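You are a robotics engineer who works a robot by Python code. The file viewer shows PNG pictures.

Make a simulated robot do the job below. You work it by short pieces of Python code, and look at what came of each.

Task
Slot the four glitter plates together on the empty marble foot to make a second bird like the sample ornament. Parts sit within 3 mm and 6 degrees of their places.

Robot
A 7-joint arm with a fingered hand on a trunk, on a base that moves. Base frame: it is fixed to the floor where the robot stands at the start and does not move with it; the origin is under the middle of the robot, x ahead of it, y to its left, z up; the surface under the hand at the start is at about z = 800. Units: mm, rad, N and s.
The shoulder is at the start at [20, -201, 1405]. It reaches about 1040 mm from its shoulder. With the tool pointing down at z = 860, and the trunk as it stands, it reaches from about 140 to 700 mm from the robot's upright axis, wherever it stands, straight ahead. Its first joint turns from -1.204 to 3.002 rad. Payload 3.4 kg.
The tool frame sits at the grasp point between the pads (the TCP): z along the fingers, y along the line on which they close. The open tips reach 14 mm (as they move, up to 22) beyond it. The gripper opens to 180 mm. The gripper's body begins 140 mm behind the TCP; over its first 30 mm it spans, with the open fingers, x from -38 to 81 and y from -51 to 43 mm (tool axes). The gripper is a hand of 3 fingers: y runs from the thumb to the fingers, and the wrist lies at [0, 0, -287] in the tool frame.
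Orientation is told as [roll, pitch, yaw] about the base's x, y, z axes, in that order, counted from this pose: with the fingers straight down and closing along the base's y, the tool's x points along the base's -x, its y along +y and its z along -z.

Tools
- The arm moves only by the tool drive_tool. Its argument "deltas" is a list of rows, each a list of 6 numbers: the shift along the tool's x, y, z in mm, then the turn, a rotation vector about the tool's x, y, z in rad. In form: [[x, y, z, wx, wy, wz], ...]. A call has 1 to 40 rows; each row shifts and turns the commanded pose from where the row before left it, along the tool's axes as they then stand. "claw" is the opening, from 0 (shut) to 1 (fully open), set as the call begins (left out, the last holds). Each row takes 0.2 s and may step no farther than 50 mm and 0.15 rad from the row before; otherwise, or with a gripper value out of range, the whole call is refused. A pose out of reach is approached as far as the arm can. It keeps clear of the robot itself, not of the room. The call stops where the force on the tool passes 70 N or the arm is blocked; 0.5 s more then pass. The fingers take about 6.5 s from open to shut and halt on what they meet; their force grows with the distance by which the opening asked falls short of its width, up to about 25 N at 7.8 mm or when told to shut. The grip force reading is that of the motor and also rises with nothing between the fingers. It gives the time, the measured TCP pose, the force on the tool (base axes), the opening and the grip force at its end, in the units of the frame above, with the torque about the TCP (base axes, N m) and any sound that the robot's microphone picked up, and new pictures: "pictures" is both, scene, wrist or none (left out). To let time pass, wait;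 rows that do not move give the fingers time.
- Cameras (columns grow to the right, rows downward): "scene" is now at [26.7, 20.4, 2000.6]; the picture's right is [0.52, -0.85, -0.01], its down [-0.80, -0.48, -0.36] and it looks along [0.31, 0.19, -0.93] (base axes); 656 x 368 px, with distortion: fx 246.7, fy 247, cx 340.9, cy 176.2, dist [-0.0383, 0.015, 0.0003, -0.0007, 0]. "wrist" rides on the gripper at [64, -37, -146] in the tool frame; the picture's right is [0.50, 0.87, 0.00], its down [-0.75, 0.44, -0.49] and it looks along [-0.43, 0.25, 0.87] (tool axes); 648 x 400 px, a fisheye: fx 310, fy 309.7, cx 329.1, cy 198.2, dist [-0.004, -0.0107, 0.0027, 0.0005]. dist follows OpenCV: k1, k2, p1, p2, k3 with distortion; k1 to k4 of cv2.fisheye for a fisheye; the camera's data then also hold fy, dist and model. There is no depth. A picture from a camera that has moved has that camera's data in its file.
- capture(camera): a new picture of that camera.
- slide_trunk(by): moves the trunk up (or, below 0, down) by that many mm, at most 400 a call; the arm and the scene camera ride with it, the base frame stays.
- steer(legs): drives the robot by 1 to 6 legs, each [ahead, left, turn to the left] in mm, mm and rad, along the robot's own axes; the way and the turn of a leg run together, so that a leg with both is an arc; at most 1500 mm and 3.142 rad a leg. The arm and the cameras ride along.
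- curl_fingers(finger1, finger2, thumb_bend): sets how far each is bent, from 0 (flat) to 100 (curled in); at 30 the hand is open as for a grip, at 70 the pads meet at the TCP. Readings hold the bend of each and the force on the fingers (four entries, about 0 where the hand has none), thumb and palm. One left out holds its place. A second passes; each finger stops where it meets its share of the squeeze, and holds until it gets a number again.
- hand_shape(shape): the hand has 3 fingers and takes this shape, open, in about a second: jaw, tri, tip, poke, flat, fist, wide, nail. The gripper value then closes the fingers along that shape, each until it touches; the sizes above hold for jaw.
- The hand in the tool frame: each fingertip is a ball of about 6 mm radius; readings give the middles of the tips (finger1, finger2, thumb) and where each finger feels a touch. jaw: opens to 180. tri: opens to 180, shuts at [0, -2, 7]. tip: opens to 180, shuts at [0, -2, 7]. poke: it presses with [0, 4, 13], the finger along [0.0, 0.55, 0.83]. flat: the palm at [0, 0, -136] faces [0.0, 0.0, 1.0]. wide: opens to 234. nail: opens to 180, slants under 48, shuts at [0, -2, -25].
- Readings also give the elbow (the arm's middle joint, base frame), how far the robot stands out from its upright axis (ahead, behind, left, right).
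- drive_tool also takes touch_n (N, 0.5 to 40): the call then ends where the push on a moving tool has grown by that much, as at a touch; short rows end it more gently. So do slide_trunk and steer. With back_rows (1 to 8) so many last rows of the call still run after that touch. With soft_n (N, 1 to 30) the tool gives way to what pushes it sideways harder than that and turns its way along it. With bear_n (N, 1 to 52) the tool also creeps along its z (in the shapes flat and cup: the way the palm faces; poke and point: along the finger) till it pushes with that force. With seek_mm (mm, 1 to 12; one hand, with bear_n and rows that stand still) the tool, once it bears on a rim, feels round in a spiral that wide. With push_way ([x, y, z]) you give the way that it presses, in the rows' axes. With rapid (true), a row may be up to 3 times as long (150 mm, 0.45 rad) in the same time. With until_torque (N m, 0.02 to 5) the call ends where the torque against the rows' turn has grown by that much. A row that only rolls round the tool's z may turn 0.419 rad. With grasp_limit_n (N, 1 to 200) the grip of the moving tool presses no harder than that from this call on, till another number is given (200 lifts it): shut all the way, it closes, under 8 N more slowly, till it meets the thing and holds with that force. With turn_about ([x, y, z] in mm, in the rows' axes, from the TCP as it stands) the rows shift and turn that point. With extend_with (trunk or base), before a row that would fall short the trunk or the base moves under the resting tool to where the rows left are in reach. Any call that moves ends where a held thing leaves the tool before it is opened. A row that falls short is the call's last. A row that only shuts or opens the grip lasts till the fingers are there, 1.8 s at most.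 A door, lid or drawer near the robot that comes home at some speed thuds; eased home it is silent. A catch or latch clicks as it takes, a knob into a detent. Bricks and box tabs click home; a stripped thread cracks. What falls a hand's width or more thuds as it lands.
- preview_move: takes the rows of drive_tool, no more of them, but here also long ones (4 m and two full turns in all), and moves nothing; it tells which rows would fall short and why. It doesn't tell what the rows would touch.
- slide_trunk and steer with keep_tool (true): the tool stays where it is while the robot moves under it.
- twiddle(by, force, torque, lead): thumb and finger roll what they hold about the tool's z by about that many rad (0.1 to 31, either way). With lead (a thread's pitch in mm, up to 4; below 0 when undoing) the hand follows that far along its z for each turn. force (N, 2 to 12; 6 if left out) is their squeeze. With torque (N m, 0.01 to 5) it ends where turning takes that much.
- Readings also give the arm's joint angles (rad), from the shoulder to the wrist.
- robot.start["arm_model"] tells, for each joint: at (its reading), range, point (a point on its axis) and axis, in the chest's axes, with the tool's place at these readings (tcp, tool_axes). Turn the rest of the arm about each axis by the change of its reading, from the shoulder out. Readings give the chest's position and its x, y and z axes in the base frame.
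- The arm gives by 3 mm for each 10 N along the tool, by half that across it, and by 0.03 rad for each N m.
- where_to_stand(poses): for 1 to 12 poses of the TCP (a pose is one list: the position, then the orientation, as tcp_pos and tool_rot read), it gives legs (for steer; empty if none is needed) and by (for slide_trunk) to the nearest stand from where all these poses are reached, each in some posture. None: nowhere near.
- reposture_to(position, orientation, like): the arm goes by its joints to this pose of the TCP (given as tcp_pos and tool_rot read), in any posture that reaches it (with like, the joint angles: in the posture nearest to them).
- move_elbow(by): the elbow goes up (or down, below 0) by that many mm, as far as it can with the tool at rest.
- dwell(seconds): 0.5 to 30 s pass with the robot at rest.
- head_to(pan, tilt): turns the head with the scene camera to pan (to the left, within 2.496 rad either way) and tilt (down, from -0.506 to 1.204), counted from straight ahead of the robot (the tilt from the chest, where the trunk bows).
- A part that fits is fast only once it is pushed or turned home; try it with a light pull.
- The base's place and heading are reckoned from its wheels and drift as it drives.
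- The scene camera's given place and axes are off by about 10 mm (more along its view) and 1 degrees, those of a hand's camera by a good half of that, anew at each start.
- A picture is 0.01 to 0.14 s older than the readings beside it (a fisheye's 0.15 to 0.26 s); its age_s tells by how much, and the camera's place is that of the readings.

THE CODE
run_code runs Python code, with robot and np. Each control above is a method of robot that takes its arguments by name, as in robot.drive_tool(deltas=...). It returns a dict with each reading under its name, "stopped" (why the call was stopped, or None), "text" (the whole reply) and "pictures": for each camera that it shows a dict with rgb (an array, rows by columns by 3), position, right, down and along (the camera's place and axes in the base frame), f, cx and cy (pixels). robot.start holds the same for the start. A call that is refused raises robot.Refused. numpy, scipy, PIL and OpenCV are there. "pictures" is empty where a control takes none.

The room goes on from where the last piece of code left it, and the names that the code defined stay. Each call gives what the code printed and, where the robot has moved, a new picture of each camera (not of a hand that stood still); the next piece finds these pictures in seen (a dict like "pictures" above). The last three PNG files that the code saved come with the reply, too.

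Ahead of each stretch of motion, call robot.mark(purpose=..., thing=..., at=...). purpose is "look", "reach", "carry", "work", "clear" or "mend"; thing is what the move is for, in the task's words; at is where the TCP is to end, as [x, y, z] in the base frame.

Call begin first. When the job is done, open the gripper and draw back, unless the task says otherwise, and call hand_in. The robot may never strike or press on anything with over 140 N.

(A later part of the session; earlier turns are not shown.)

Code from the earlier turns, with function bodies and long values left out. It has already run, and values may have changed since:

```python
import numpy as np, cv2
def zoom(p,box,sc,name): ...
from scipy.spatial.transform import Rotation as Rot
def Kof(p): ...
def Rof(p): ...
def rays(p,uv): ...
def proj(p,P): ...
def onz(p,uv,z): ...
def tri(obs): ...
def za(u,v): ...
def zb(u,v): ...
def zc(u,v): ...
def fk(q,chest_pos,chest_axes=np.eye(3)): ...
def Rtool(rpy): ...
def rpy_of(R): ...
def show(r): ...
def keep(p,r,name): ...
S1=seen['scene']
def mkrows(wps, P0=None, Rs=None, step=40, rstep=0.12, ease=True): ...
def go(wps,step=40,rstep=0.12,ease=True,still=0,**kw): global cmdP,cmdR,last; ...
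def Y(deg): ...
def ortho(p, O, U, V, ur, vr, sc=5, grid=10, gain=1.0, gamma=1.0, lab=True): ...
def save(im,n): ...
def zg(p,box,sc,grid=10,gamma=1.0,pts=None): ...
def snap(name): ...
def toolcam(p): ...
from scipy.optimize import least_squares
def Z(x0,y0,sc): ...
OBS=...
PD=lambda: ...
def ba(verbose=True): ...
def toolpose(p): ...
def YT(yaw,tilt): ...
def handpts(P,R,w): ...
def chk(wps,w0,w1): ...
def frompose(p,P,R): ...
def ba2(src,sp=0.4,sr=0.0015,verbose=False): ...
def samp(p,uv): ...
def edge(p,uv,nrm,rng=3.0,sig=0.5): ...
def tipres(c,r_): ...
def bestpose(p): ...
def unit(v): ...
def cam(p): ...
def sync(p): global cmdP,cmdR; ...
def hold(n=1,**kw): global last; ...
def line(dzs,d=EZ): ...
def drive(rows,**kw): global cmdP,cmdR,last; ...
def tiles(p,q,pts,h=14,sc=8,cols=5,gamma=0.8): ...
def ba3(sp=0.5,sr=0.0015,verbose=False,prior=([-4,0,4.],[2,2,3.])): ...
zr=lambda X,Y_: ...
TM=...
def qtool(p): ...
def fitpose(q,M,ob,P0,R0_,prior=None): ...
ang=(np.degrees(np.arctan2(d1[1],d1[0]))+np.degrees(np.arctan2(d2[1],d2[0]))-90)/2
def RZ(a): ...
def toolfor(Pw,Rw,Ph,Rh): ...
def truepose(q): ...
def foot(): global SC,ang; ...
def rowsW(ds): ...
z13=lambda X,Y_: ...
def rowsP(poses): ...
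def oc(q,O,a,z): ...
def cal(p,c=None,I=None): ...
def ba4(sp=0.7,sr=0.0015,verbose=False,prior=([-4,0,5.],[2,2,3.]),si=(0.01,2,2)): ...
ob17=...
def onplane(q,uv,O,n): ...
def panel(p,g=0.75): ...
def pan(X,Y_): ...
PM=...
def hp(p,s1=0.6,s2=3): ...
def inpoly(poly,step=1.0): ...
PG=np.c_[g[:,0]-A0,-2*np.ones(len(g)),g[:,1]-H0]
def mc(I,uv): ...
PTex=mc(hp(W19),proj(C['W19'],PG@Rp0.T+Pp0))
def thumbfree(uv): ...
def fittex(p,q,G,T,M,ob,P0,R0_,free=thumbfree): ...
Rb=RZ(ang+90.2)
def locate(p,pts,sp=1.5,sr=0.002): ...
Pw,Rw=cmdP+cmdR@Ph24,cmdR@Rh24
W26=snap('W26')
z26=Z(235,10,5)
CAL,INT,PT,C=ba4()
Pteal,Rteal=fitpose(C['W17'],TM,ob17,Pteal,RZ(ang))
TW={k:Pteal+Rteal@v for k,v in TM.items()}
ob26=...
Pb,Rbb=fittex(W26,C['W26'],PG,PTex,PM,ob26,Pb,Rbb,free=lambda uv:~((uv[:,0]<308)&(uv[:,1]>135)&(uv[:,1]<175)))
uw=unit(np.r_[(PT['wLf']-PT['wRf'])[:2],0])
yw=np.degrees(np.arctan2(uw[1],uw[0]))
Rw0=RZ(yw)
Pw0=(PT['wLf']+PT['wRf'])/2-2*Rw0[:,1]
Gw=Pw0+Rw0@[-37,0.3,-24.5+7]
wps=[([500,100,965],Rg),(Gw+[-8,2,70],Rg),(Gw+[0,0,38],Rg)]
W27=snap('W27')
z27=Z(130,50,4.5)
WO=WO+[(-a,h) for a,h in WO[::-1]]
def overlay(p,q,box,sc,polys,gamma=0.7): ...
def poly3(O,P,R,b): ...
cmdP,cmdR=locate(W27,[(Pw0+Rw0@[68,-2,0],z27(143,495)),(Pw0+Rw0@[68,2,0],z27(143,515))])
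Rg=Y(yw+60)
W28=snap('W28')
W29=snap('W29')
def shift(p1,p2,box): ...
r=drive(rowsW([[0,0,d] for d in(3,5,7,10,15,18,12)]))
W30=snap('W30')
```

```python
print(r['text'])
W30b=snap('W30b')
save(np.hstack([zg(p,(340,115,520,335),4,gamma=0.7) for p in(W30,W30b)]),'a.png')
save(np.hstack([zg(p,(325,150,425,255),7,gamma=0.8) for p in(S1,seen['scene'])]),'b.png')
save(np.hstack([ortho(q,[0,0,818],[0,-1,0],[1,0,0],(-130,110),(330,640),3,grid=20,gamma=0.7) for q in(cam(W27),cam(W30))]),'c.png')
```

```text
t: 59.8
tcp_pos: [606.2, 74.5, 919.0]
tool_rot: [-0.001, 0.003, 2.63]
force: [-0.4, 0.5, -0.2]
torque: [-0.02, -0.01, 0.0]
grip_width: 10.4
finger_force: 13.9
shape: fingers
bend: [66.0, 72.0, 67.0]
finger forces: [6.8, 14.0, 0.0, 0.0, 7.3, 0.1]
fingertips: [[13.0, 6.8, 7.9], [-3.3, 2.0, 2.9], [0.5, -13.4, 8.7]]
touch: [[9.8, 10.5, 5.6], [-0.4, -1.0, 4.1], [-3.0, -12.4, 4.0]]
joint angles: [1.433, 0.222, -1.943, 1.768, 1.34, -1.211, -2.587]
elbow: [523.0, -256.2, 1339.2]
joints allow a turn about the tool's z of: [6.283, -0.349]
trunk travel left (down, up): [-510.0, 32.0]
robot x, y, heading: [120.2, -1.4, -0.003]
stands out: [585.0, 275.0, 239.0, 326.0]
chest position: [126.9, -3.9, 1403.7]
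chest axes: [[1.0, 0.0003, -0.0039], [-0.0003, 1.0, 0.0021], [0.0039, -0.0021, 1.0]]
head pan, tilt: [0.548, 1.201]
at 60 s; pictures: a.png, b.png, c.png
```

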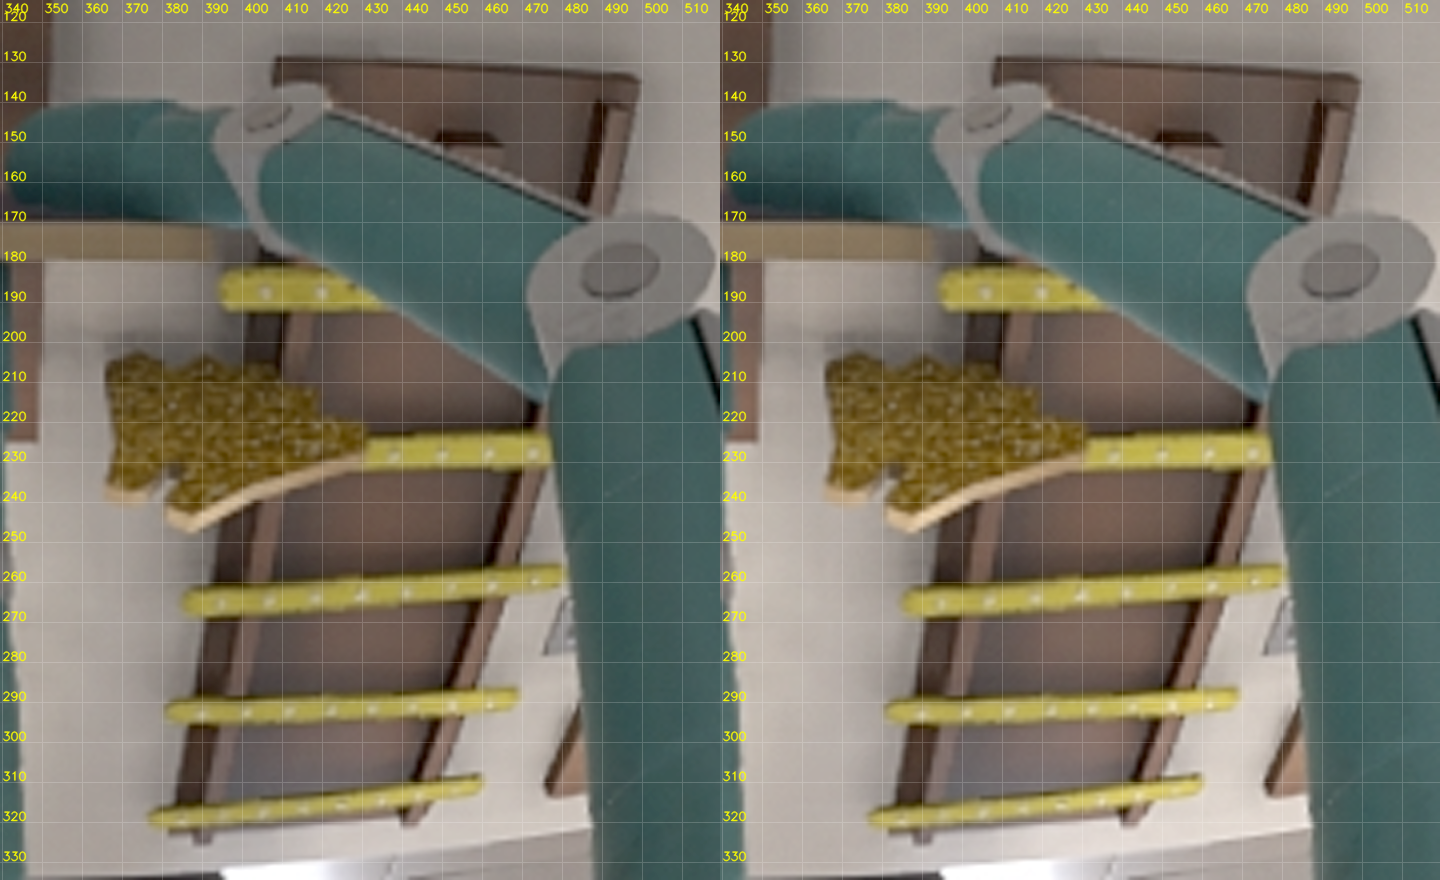

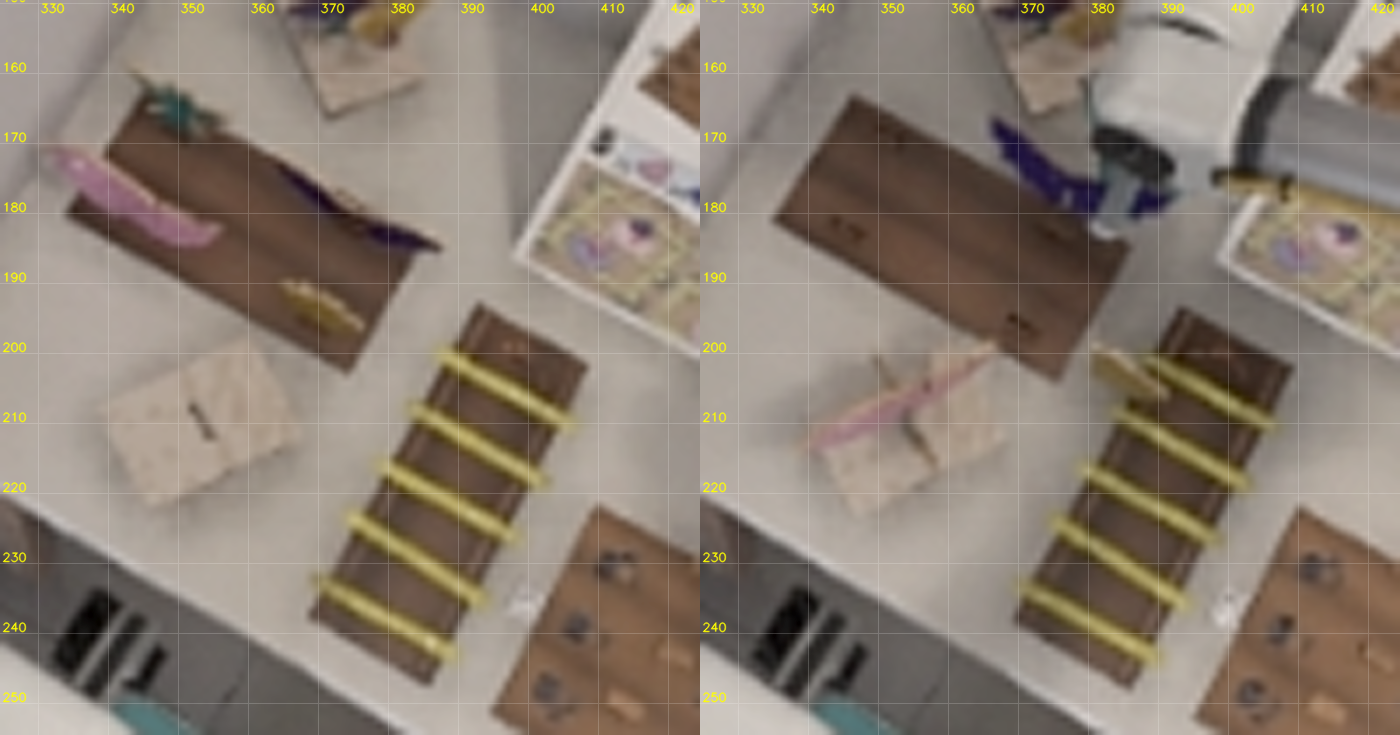

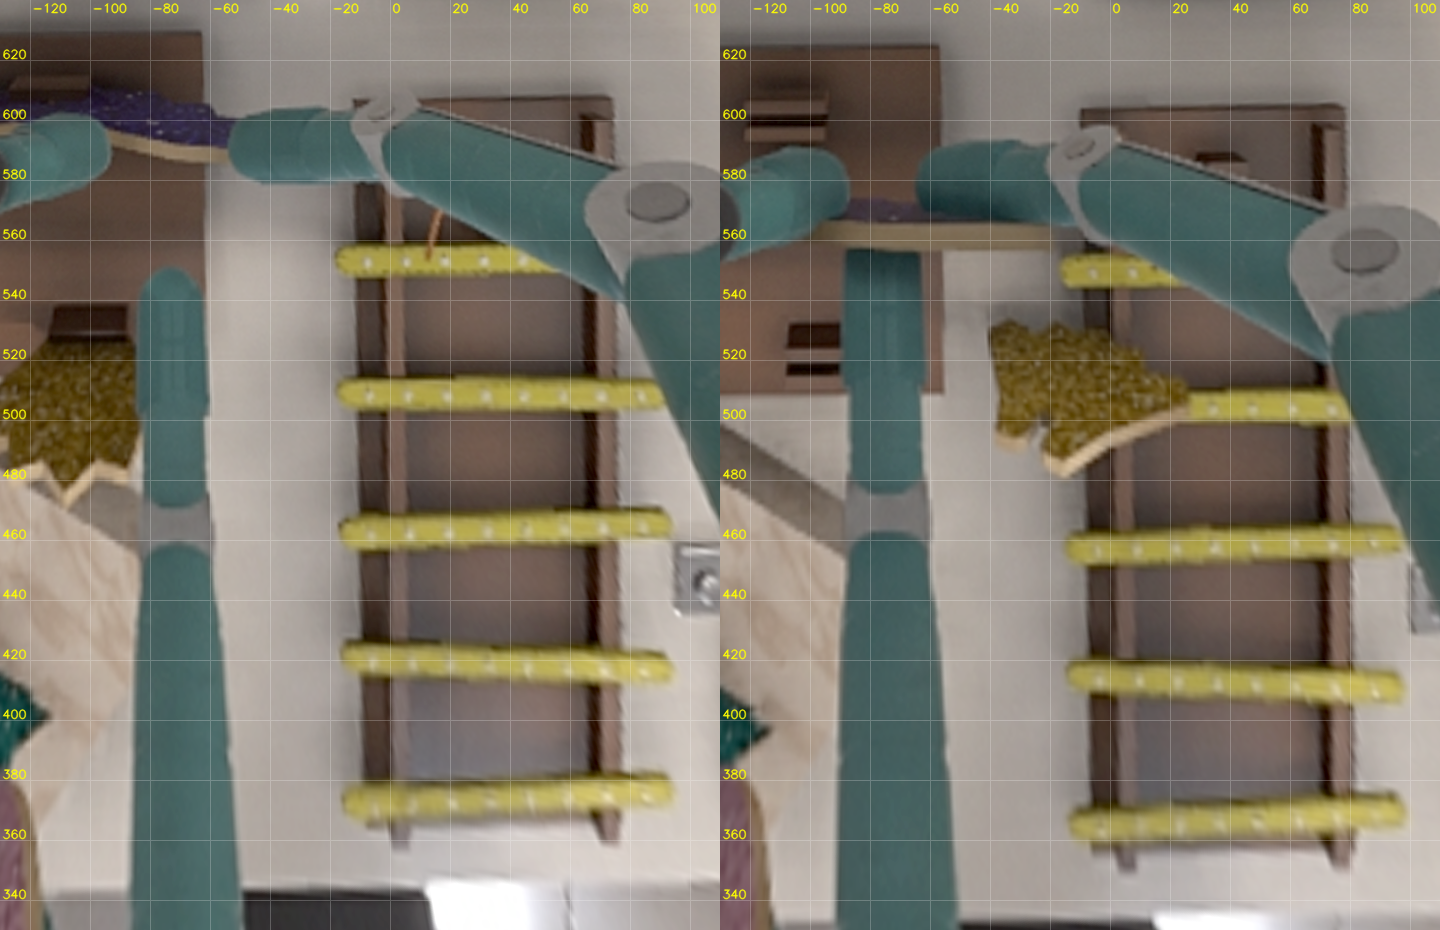

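```python
def wpanel(p,g=0.55): return np.hstack([zg(p,(120,150,140,205),10,gamma=g),zg(p,(290,150,405,205),10,gamma=g)])
def wpan(X,Y_):
    Y_%=550
    return Z(120,150,10)(X,Y_) if X<200 else Z(290,150,10)(X-200,Y_)
save(np.vstack([wpanel(W28),wpanel(W30b)]),'a.png')
```

```text
at 60 s; pictures: a.png
```

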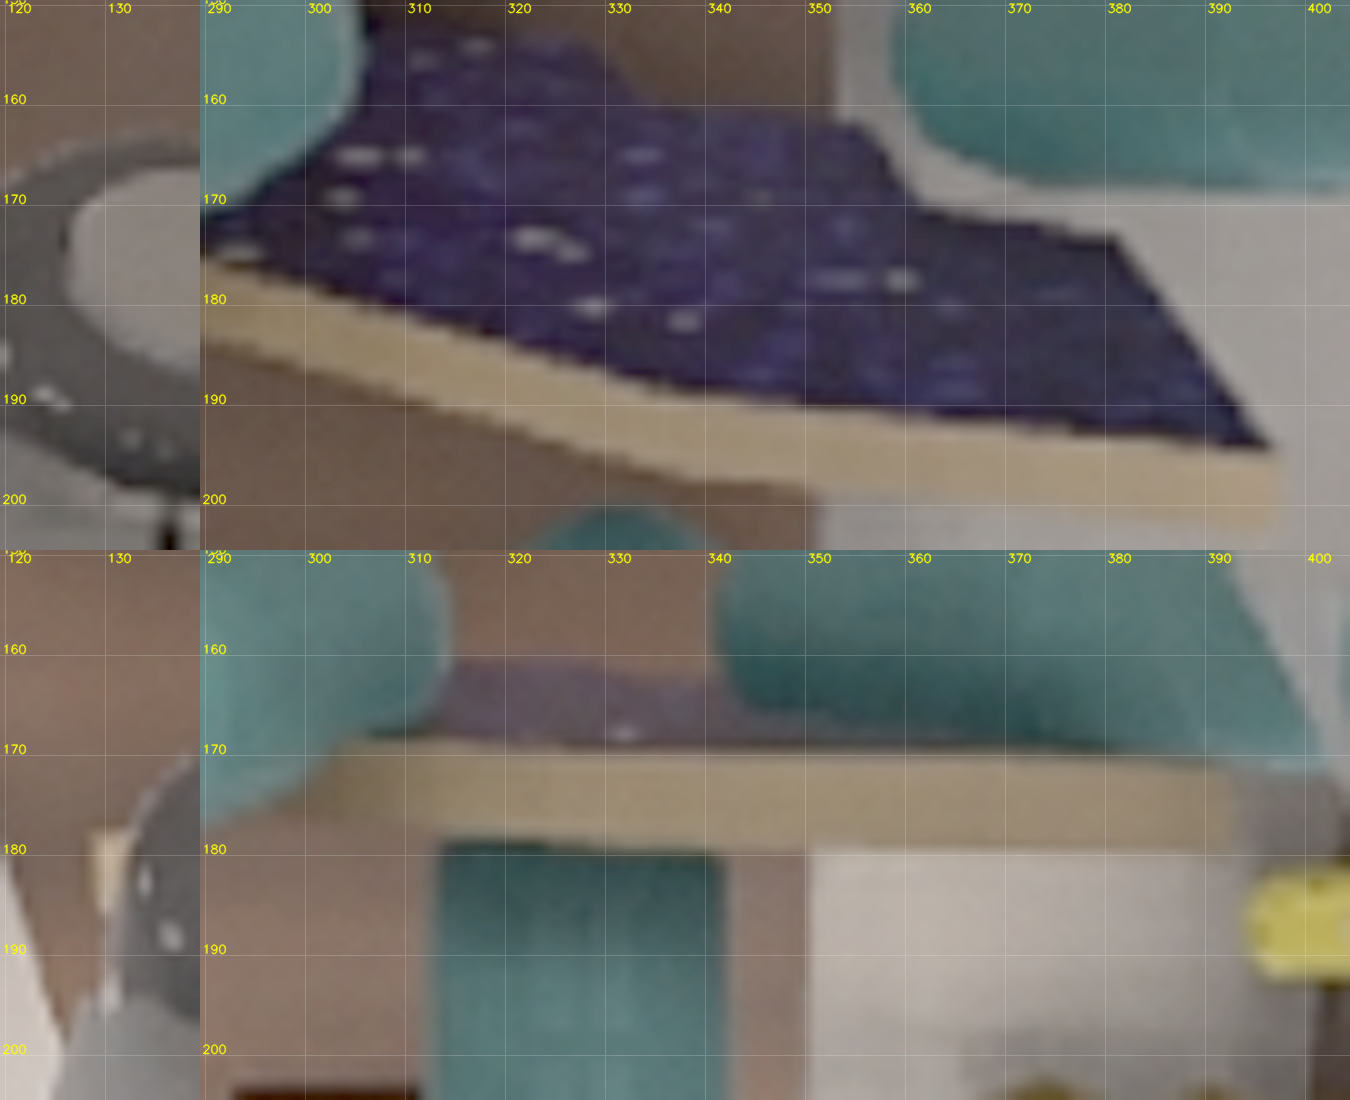

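```python
WM={'Rb':(-68,-2,0),'Rf':(-68,2,0),'Lb':(68,-2,0),'Lf':(68,2,0),'R1':(-64,-2,-23.7),'R2':(-54,-2,-27.7),'R3':(-52,-2,-38.5),'R4':(-40,-2,-40),'R5':(-36,-2,-50.5),'K':(-40,-2,-6)}
P28,R28=bestpose(W28)
ob28={'Rb':wpan(1279,451),'Rf':wpan(1274,531),'R1':wpan(1118,235),'R2':wpan(922,206),'R3':wpan(862,122),'R4':wpan(648,104),'R5':wpan(572,36),'K':wpan(672,392)}
Ph28,Rh28=fitpose(qtool(W28),WM,ob28,R28.T@(Pw0-P28),R28.T@Rw0,prior=lambda P,R:Rot.from_matrix(R@(R28.T@Rw0).T).as_rotvec()/0.01);print(Ph28,R28.T@(Pw0-P28),Rh28)
qt=qtool(W28)
for n,uv in(('spA',wpan(684,320)),('spB',wpan(592,306))):
    X=onplane(qt,uv,Ph28-2*Rh28[:,1],Rh28[:,1])[0];WM[n]=tuple((X-Ph28)@Rh28);print(n,WM[n])
def fitw(ob,vs,P0,R0_):
    def pr(P,R): return np.array([(proj(qt,P+R@np.array(X))[0][1]-v)/0.3 for X,v in vs])
    P,R=fitpose(qt,WM,ob,P0,R0_,prior=pr)
    print('mouth',P+R@[0,0,-58],'rel rot',np.degrees(Rot.from_matrix(Rh28.T@R).as_rotvec()),'tips',((W30b['tips']-P)@R).ravel());return P,R
vs=[(WM['R5'],wpan(0,657)[1]),(WM['R4'],wpan(0,673)[1]),((-40,-2,-6),wpan(0,751)[1]),((-40,2,-6),wpan(0,847)[1]),((-30,-2,-12.3),wpan(0,738)[1]),((-30,2,-12.3),wpan(0,831)[1])]
R0w=Rh28@Rot.from_euler('x',20,degrees=True).as_matrix()
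base={'Rb':wpan(1237,762),'Rf':wpan(1236,851),'Lb':wpan(86,832),'Lf':wpan(90,908)}
print('W29 tips in plate',((W29['tips']-Ph28)@Rh28).ravel())
for ex in({'spA':wpan(625,733)},{'spB':wpan(625,733)},{'R5':wpan(570,657)}):
    fitw({**base,**ex},vs,Ph28,R0w)
```

```text
cost 8.8 sd [0.41 0.35 0.62] [0.28 0.23 0.35] {'Rb': (0.4, 0.4), 'Rf': (-0.1, -0.1), 'R1': (-0.2, -0.2), 'R2': (-0.3, -0.6), 'R3': (0.1, -0.2), 'R4': (0.1, 0.4), 'R5': (0.4, 0.3), 'K': (-0.2, -0.0)}
[-19.24 -31.86 -17.88] [-21.97 -31.21 -17.82] [[-0.49 -0.87  0.  ]
 [-0.87  0.49  0.01]
 [-0.01  0.   -1.  ]]
spA (np.float64(-40.94514972730204), np.float64(-2.00000000000001), np.float64(-13.414275679036063))
spB (np.float64(-36.47664832703942), np.float64(-2.000000000000009), np.float64(-14.926048798050685))
W29 tips in plate [-48.12  -8.74 -24.6  -37.42   3.27 -19.97 -25.12  -8.24 -24.69]
cost 7.9 sd [0.23 0.46 0.88] [0.84 0.41 0.45] {'Rb': (0.0, 0.1), 'Rf': (0.1, 0.6), 'Lb': (-0.2, 0.3), 'Lf': (0.2, -0.0), 'spA': (-0.1, -0.2)}
mouth [-24.06 -26.7   37.87] rel rot [17.56  6.54  2.83] tips [-50.98  -4.51 -30.15 -38.59   7.88 -27.56 -27.26  -4.6  -28.56]
cost 31.8 sd [0.72 0.7  0.58] [1.23 0.76 0.75] {'Rb': (0.5, 1.4), 'Rf': (-0.1, -0.5), 'Lb': (-0.1, -0.6), 'Lf': (0.1, 0.8), 'spB': (-0.3, 0.0)}
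mouth [-31.33 -39.69  41.29] rel rot [ 15.78 -22.86  -6.59] tips [-41.68  -9.03   0.5  -30.64   4.4   -2.87 -20.49  -7.02 -10.07]
cost 9.5 sd [0.1  0.25 0.35] [0.35 0.21 0.2 ] {'Rb': (0.0, 0.3), 'Rf': (-0.0, 0.3), 'Lb': (-0.3, 0.2), 'Lf': (0.2, -0.0), 'R5': (0.1, 0.1)}
mouth [-26.19 -28.21  40.98] rel rot [17.24  3.1   1.81] tips [-51.65  -5.23 -23.93 -39.24   7.27 -22.02 -27.88  -5.11 -23.79]
at 60 s; pictures: none, as the robot has not moved
```

```python
Phw,Rhw=fitw({**base,'R5':wpan(570,657)},vs,Ph28,R0w)
sync(W30b)
Rww=Rb@Rot.from_rotvec(np.radians([-0.5,1.5,-0.1])).as_matrix()@RZ(-90)
wm=Pb+Rbb@[-16,0,51.5];print(wm)
Pt,Rt=toolfor(wm+Rww@[0,0,58+8],Rww,Phw,Rhw);print(Pt,np.degrees(rpy_of(Rt)))
Rmid=cmdR@Rot.from_rotvec(Rot.from_matrix(cmdR.T@Rt).as_rotvec()*0.35).as_matrix()
wps=[([555,78,990],Rmid),(Pt+[12,-4,22],Rt),(Pt,Rt)]
print(robot.preview_move(deltas=mkrows(wps+[(Pt-[0,0,50],Rt)]))['text'])
```

```text
cost 9.5 sd [0.1  0.25 0.35] [0.35 0.21 0.2 ] {'Rb': (0.0, 0.3), 'Rf': (-0.0, 0.3), 'Lb': (-0.3, 0.2), 'Lf': (0.2, -0.0), 'R5': (0.1, 0.1)}
mouth [-26.19 -28.21  40.98] rel rot [17.24  3.1   1.81] tips [-51.65  -5.23 -23.93 -39.24   7.27 -22.02 -27.88  -5.11 -23.79]
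[425.99 125.38 924.82]
[400.09  94.64 972.22] [-12.38  14.36 115.17]
every row is in reach
fingertips at the last pose, as now bent (base frame): [[402.0, 77.0, 917.0], [399.0, 95.0, 920.0], [416.0, 99.0, 918.0]]
at 60 s; pictures: scene, wrist
```

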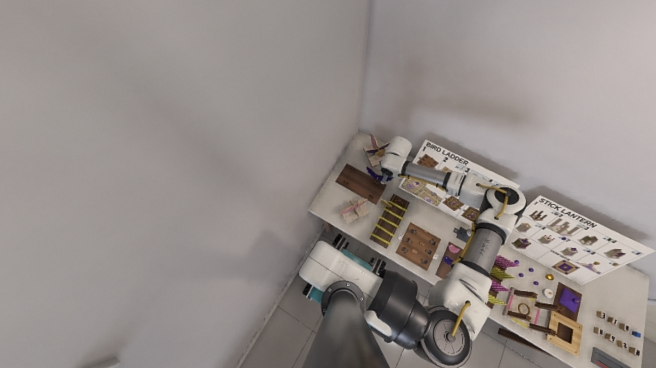

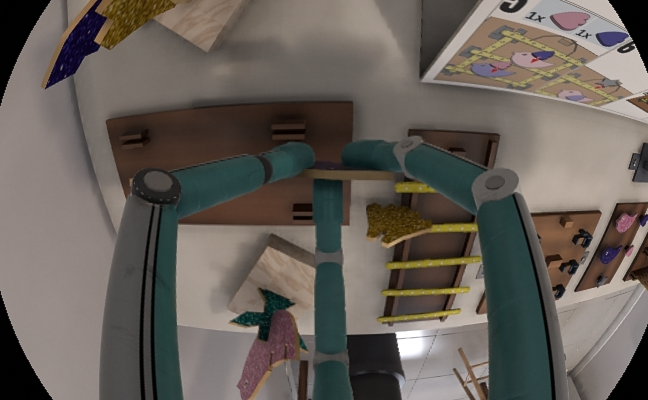

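```python
robot.mark(purpose='carry',thing='purple glitter plate',at=[float(x) for x in Pt])
r=go(wps,step=24,rstep=0.09)
W31=snap('W31'); print(sync(W31))
PO=[(-65.4,63.7),(-52,57.5),(-49.4,54),(-49.4,41.4),(-45,41.4),(-45,53),(-43,54.5),(-30,51.3),(-20.3,51),(-18.2,47),(-18.2,34.6),(-13.8,34.6),(-13.8,48),(-11.8,52.3),(0,56),(20,66.5),(34,70),(46.1,47.5),(81.3,38.9)]
save(overlay(W31,cam(W31),(170,30,420,300),5,[poly3(PO,Pb,Rbb,2),list(TW.values()),[PT[k] for k in('fA','fB','fC','fD')]]),'a.png')
save(np.vstack([wpanel(W30b),wpanel(W31)]),'b.png')
```

```text
{'stopped': None, 't': 62.8, 'tcp_pos': [401.0, 93.6, 973.0], 'tool_rot': [-0.209, 0.253, 2.015], 'force': [-0.7, 0.5, -0.3], 'torque': [0.03, 0.01, 0.01], 'grip_width': 7.3, 'finger_force': 11.9, 'finger forces': [6.0, 12.2, 0.1, 0.0, 6.1, 0.0], 'fingertips': [[11.4, 6.9, 8.0], [-2.9, 3.3, 2.3], [0.3, -12.2, 8.1]], 'joint angles': [1.412, -0.028, -2.037, 2.332, 1.042, -1.679, -1.164], 'chest position': [124.8, -2.5, 1403.5]}
{'touch': [[9.6, 9.0, 6.0], [-1.9, 1.6, 3.9], [-3.0, -11.0, 5.3]], "joints allow a turn about the tool's z of": [4.363, -2.094]}
(array([401.48,  93.64, 973.39]), array([-11.98,  14.55, 115.46]))
at 63 s; pictures: scene, wrist, a.png, b.png
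```

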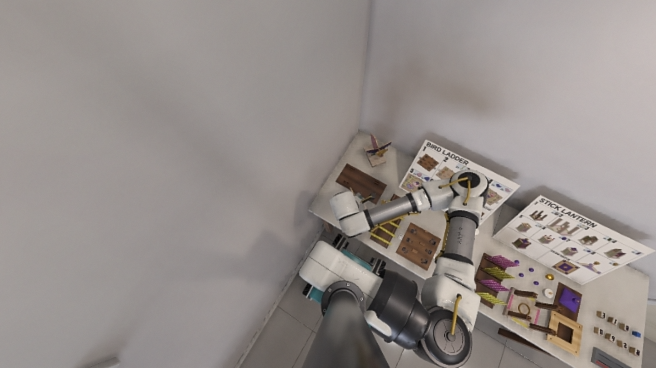

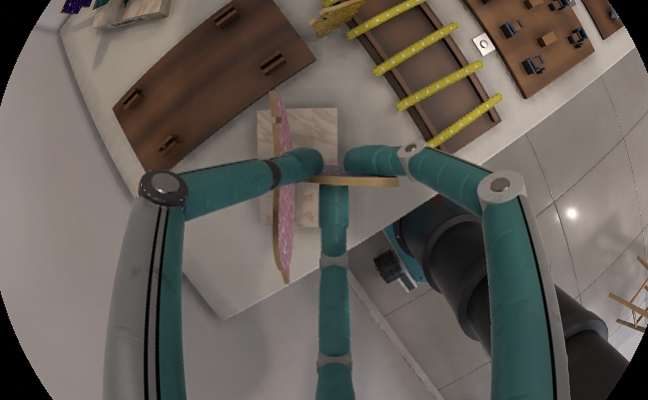

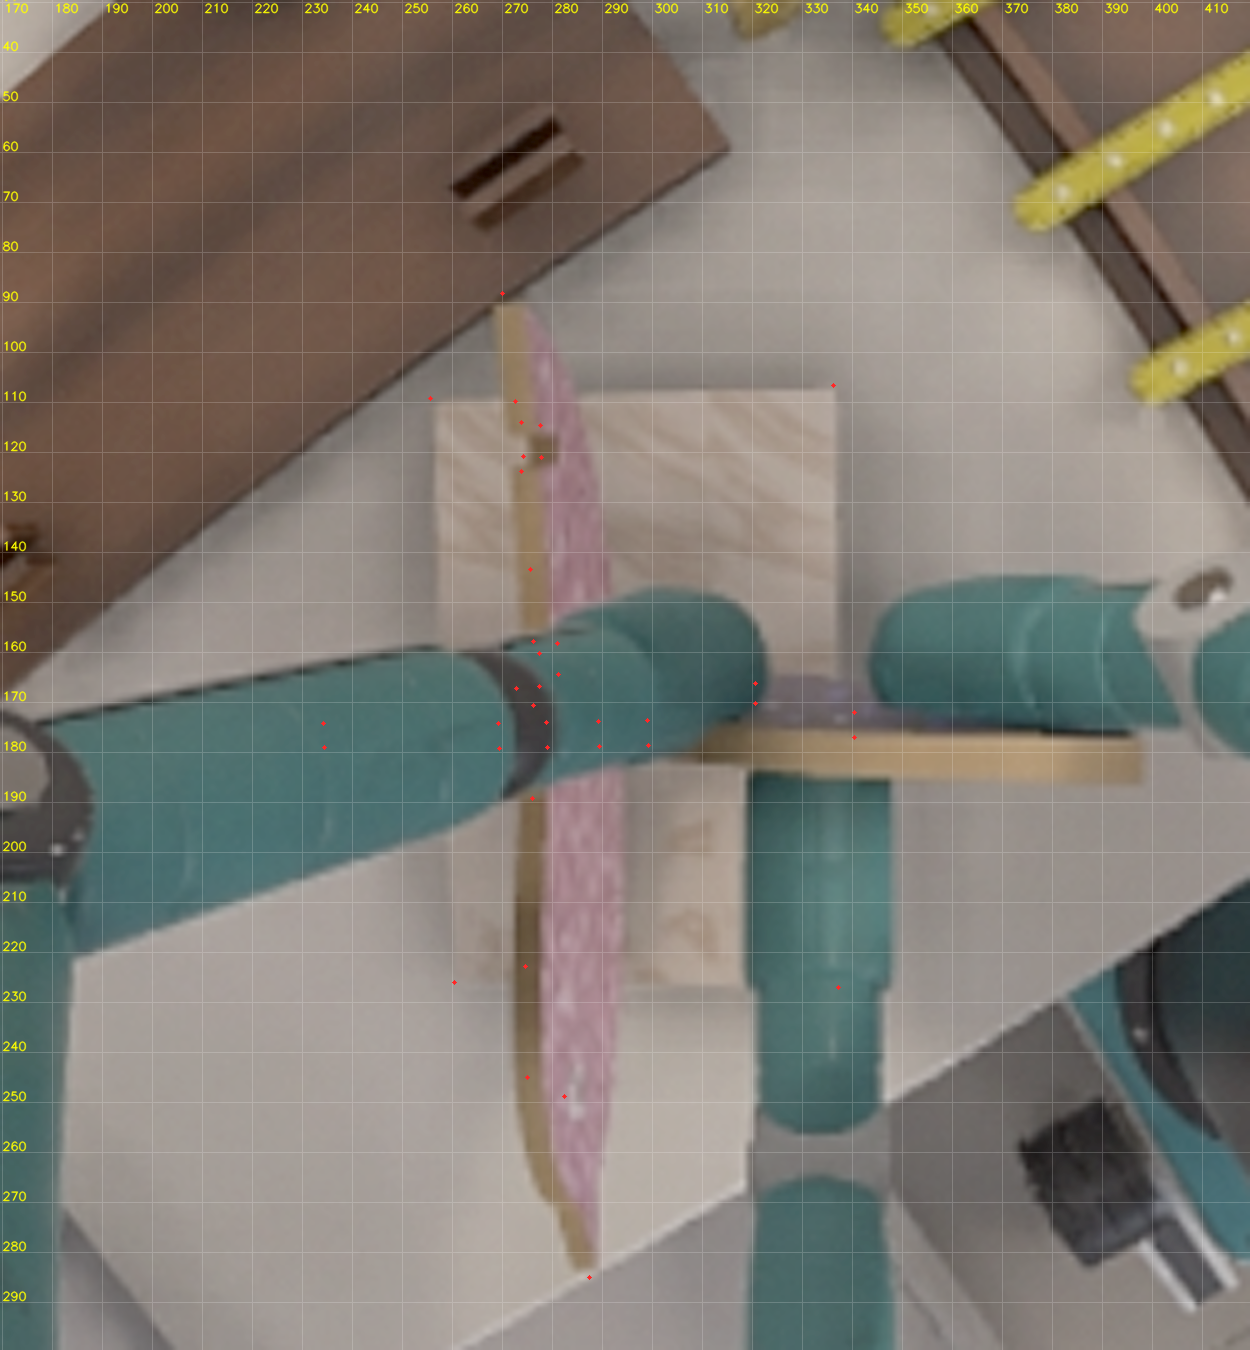

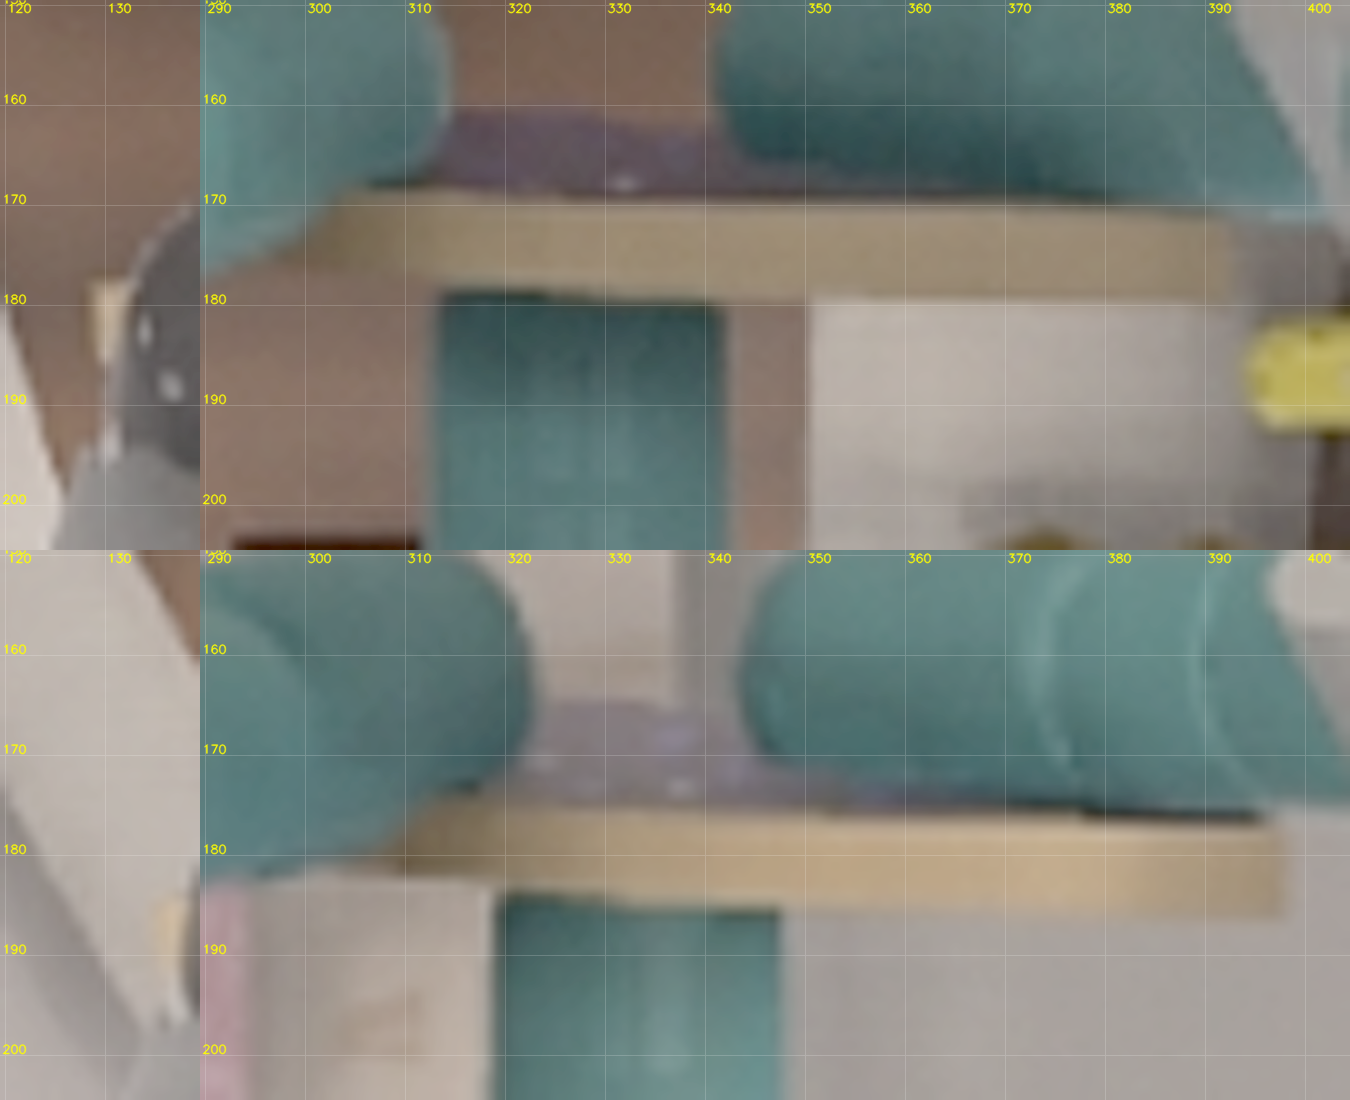

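```python
W31b=snap('W31b')
print(shift(W31,W31b,(375,168,408,195)))
save(np.hstack([zg(W31,(250,80,345,160),9,gamma=0.8),zg(W31,(250,215,320,295),9,gamma=0.8)]),'a.png')
save(zg(W30b,(220,225,320,400),6,gamma=0.7),'b.png')
save(zg(W31,(295,0,385,50),12,gamma=0.7),'c.png')
```

```text
[0. 0.]
at 63 s; pictures: a.png, b.png, c.png
```

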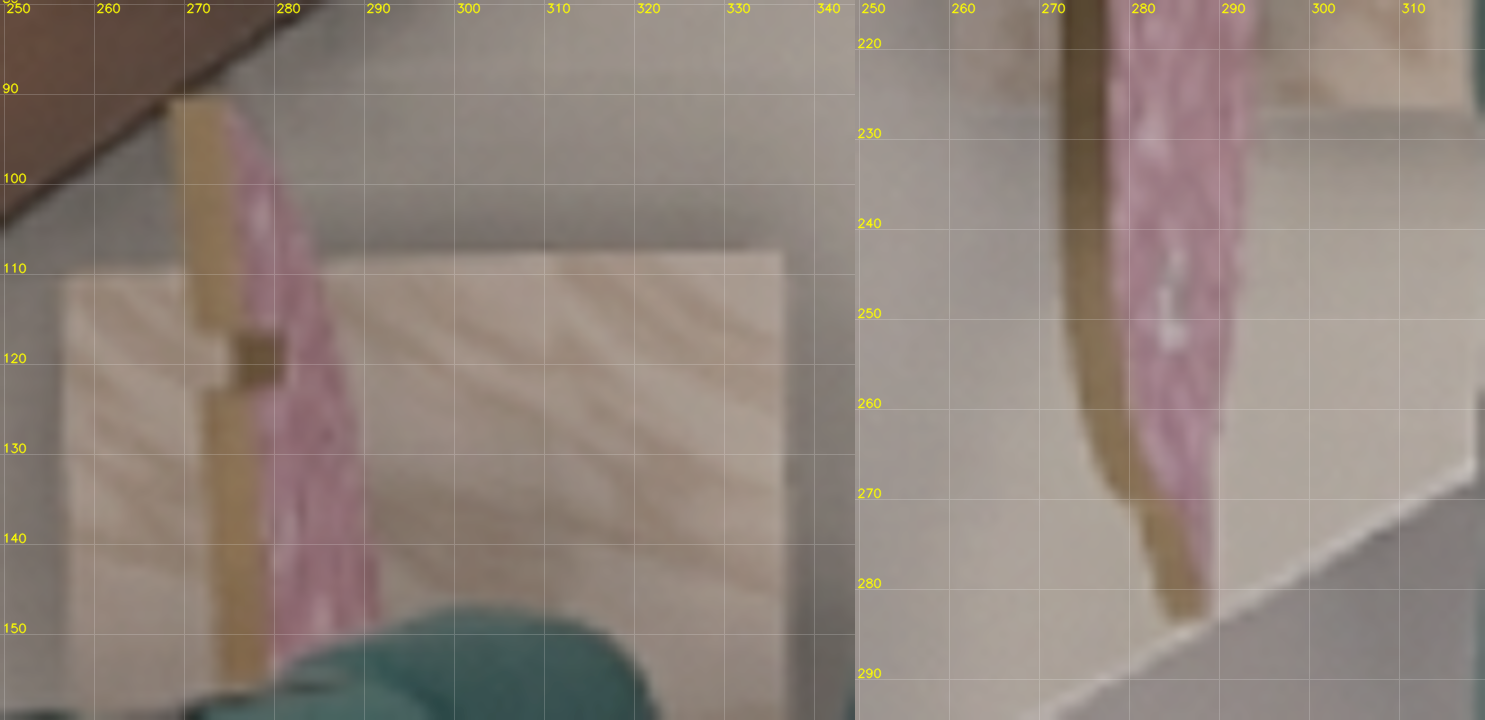

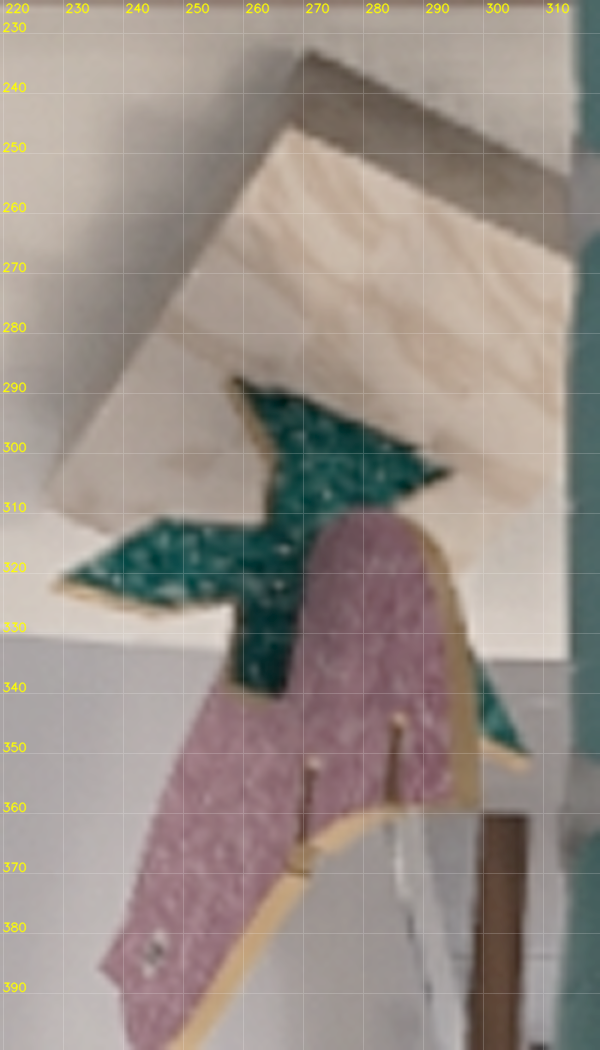

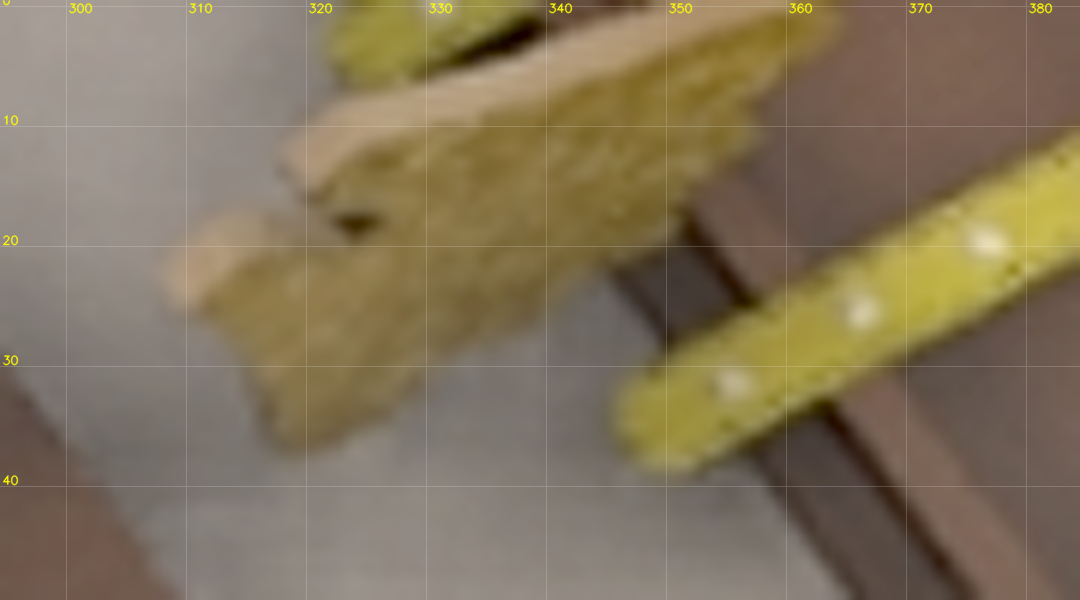

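```python
z31=Z(250,80,9);z31b=lambda X,Y_:Z(250,215,9)(X-855,Y_);z30=Z(220,225,6)
OBS['fA']['W31']=z31(62,273);OBS['fD']['W31']=z31(784,250);OBS['fA']['W30b']=z30(288,126);OBS['fB']['W30b']=z30(43,505)
CAL,INT,PT,C=ba4();foot();qt=qtool(W31)
PM.update({'tsA':(-49.3,-2,41.4),'tsB':(-45,-2,41.4),'tsAf':(-49.3,2,41.4),'tsBf':(-45,2,41.4),'wsb':(-16,-2,34.6),'tsb':(-47.1,-2,41.4)})
ob31={'tailb':z31(169,100),'tailf':z31(223,99),'tsAf':z31(286,332),'tsBf':z31(287,386),'tsA':z31(231,333),'tsB':z31(232,388),'beakb':z31b(1167,624),'beakf':z31b(1210,623),'eyef':z31b(1175,300)}
ob30={'tailb':z30(448,808),'tailf':z30(480,815),'eyeb':z30(153,953),'beakb':z30(97,966)}
ob26.pop('tmHf',None)
def fitmulti(views,M,P0,R0_,prior=None):
    def pose(x): return P0+x[:3],Rot.from_rotvec(x[3:]).as_matrix()@R0_
    def res(x):
        P,R=pose(x); e=np.concatenate([((proj(q,np.array([M[k] for k in ob],float)@R.T+P)-np.array(list(ob.values())))/0.35).ravel() for q,ob in views])
        return e if prior is None else np.r_[e,prior(P,R)]
    o=least_squares(res,np.zeros(6),loss='soft_l1',f_scale=2,x_scale='jac');print('cost',round(o.cost,1),np.round(o.fun*0.35,1));return pose(o.x)
Pb,Rbb=fitmulti([(C['W26'],ob26),(C['W30b'],ob30),(C['W31'],ob31)],PM,Pb,Rbb);print(Pb,np.degrees(Rot.from_matrix(Rb.T@Rbb).as_rotvec()))
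cmdP,cmdR=locate(W31,[(Pb+Rbb@PM[k],v) for k,v in ob31.items()]+[(PT[k],OBS[k]['W31']) for k in('fA','fD')])
vs=[(WM['R5'],wpan(0,699)[1]),(WM['R4'],wpan(0,717)[1]),((-40,-2,-6),wpan(0,806)[1]),((-40,2,-6),wpan(0,904)[1]),((-30,-2,-12.3),wpan(0,796)[1]),((-30,2,-12.3),wpan(0,886)[1])]
Phw,Rhw=fitw({'Rb':wpan(1288,827),'Rf':wpan(1287,917),'Lb':wpan(152,897),'Lf':wpan(156,971),'R5':wpan(620,699)},vs,Phw,Rhw)
wm=Pb+Rbb@[-16.1,0,51.5];Rww=Rbb@RZ(-90)
Pw,Rw=cmdP+cmdR@Phw,cmdR@Rhw
print('rel rot',np.degrees(Rot.from_matrix(Rww.T@Rw).as_rotvec()),'mouth off',Rww.T@(Pw+Rw@[0,0,-58]-wm))
```

```text
cost 176.3 cal [-5.05  1.26  7.22] [-0.12  0.35  0.36] int [ 0.05  0.89 -1.01] sd [0.46 0.5  1.71] [0.14 0.87 0.75]
foot [415.24 132.12 823.02] 57.830406127843816 [342.93 129.9  824.49]
cost 44.1 [-0.5  1.1 -0.1  1.2  0.2 -0.1  0.5 -0.8  0.9 -0.6  0.7 -0.4  0.3  0.6  0.8 -0.6  0.2 -0.3  0.7 -0.   0.5 -0.1 -0.5 -0.3 -0.3 -0.5 -0.5 -0.  -0.5  0.1 -0.
  0.1 -0.   0.  -0.4  1.  -0.3  1.3 -0.8  1.1]
[413.39 133.01 869.67] [-0.8   1.76 -0.52]
shift [0.14 0.18 2.02] [ 0.01  0.03 -0.05] res [-0.1 -0.   0.1 -0.3 -0.2 -0.  -0.2  0.   0.3  0.1  0.3  0.   0.  -0.1  0.1  0.2 -0.4  0.1  0.1  0.  -0.  -0. ]
cost 8.3 sd [0.11 0.26 0.35] [0.37 0.21 0.21] {'Rb': (0.0, 0.1), 'Rf': (-0.0, -0.1), 'Lb': (-0.3, 0.1), 'Lf': (0.2, -0.0), 'R5': (0.1, -0.1)}
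mouth [-27.1  -24.08  42.25] rel rot [16.61  3.43  2.22] tips [-48.95  -7.73 -22.15 -36.48   4.66 -20.02 -25.19  -7.76 -21.85]
rel rot [-0.29  1.12  0.92] mouth off [-2.03  0.35 11.84]
at 63 s; pictures: none, as the robot has not moved
```

```python
Rww=Rb@Rot.from_rotvec(np.radians([-0.5,1.2,-0.3])).as_matrix()@RZ(-90)
Pt,Rt=toolfor(wm+Rww@[0,0,58+1.5],Rww,Phw,Rhw)
r=go([(Pt,Rt)],step=4,rstep=0.04,ease=False)
W32=snap('W32'); print(bestpose(W32)[0],Pt)
save(np.hstack([zg(W32,(250,80,345,160),9,gamma=0.8),zg(W32,(250,220,320,300),9,gamma=0.8)]),'a.png')
save(np.vstack([wpanel(W31),wpanel(W32)]),'b.png')
```

```text
{'stopped': None, 't': 63.7, 'tcp_pos': [403.2, 93.9, 962.3], 'tool_rot': [-0.221, 0.235, 2.004], 'force': [-0.2, -0.1, 0.5], 'torque': [0.03, 0.02, 0.0], 'grip_width': 7.3, 'finger_force': 11.9, 'finger forces': [6.0, 12.2, 0.0, 0.0, 6.0, 0.1], 'fingertips': [[11.4, 6.9, 8.0], [-2.9, 3.3, 2.3], [0.3, -12.2, 8.1]], 'joint angles': [1.396, -0.017, -2.065, 2.321, 0.995, -1.655, -1.155], 'chest position': [124.8, -2.8, 1403.4]}
{'touch': [[8.5, 9.5, 6.5], [-1.3, 1.7, 3.2], [-2.3, -11.4, 5.3]], "joints allow a turn about the tool's z of": [4.363, -2.094]}
[403.4   94.82 962.52] [403.23  94.7  964.62]
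at 64 s; pictures: scene, wrist, a.png, b.png
```

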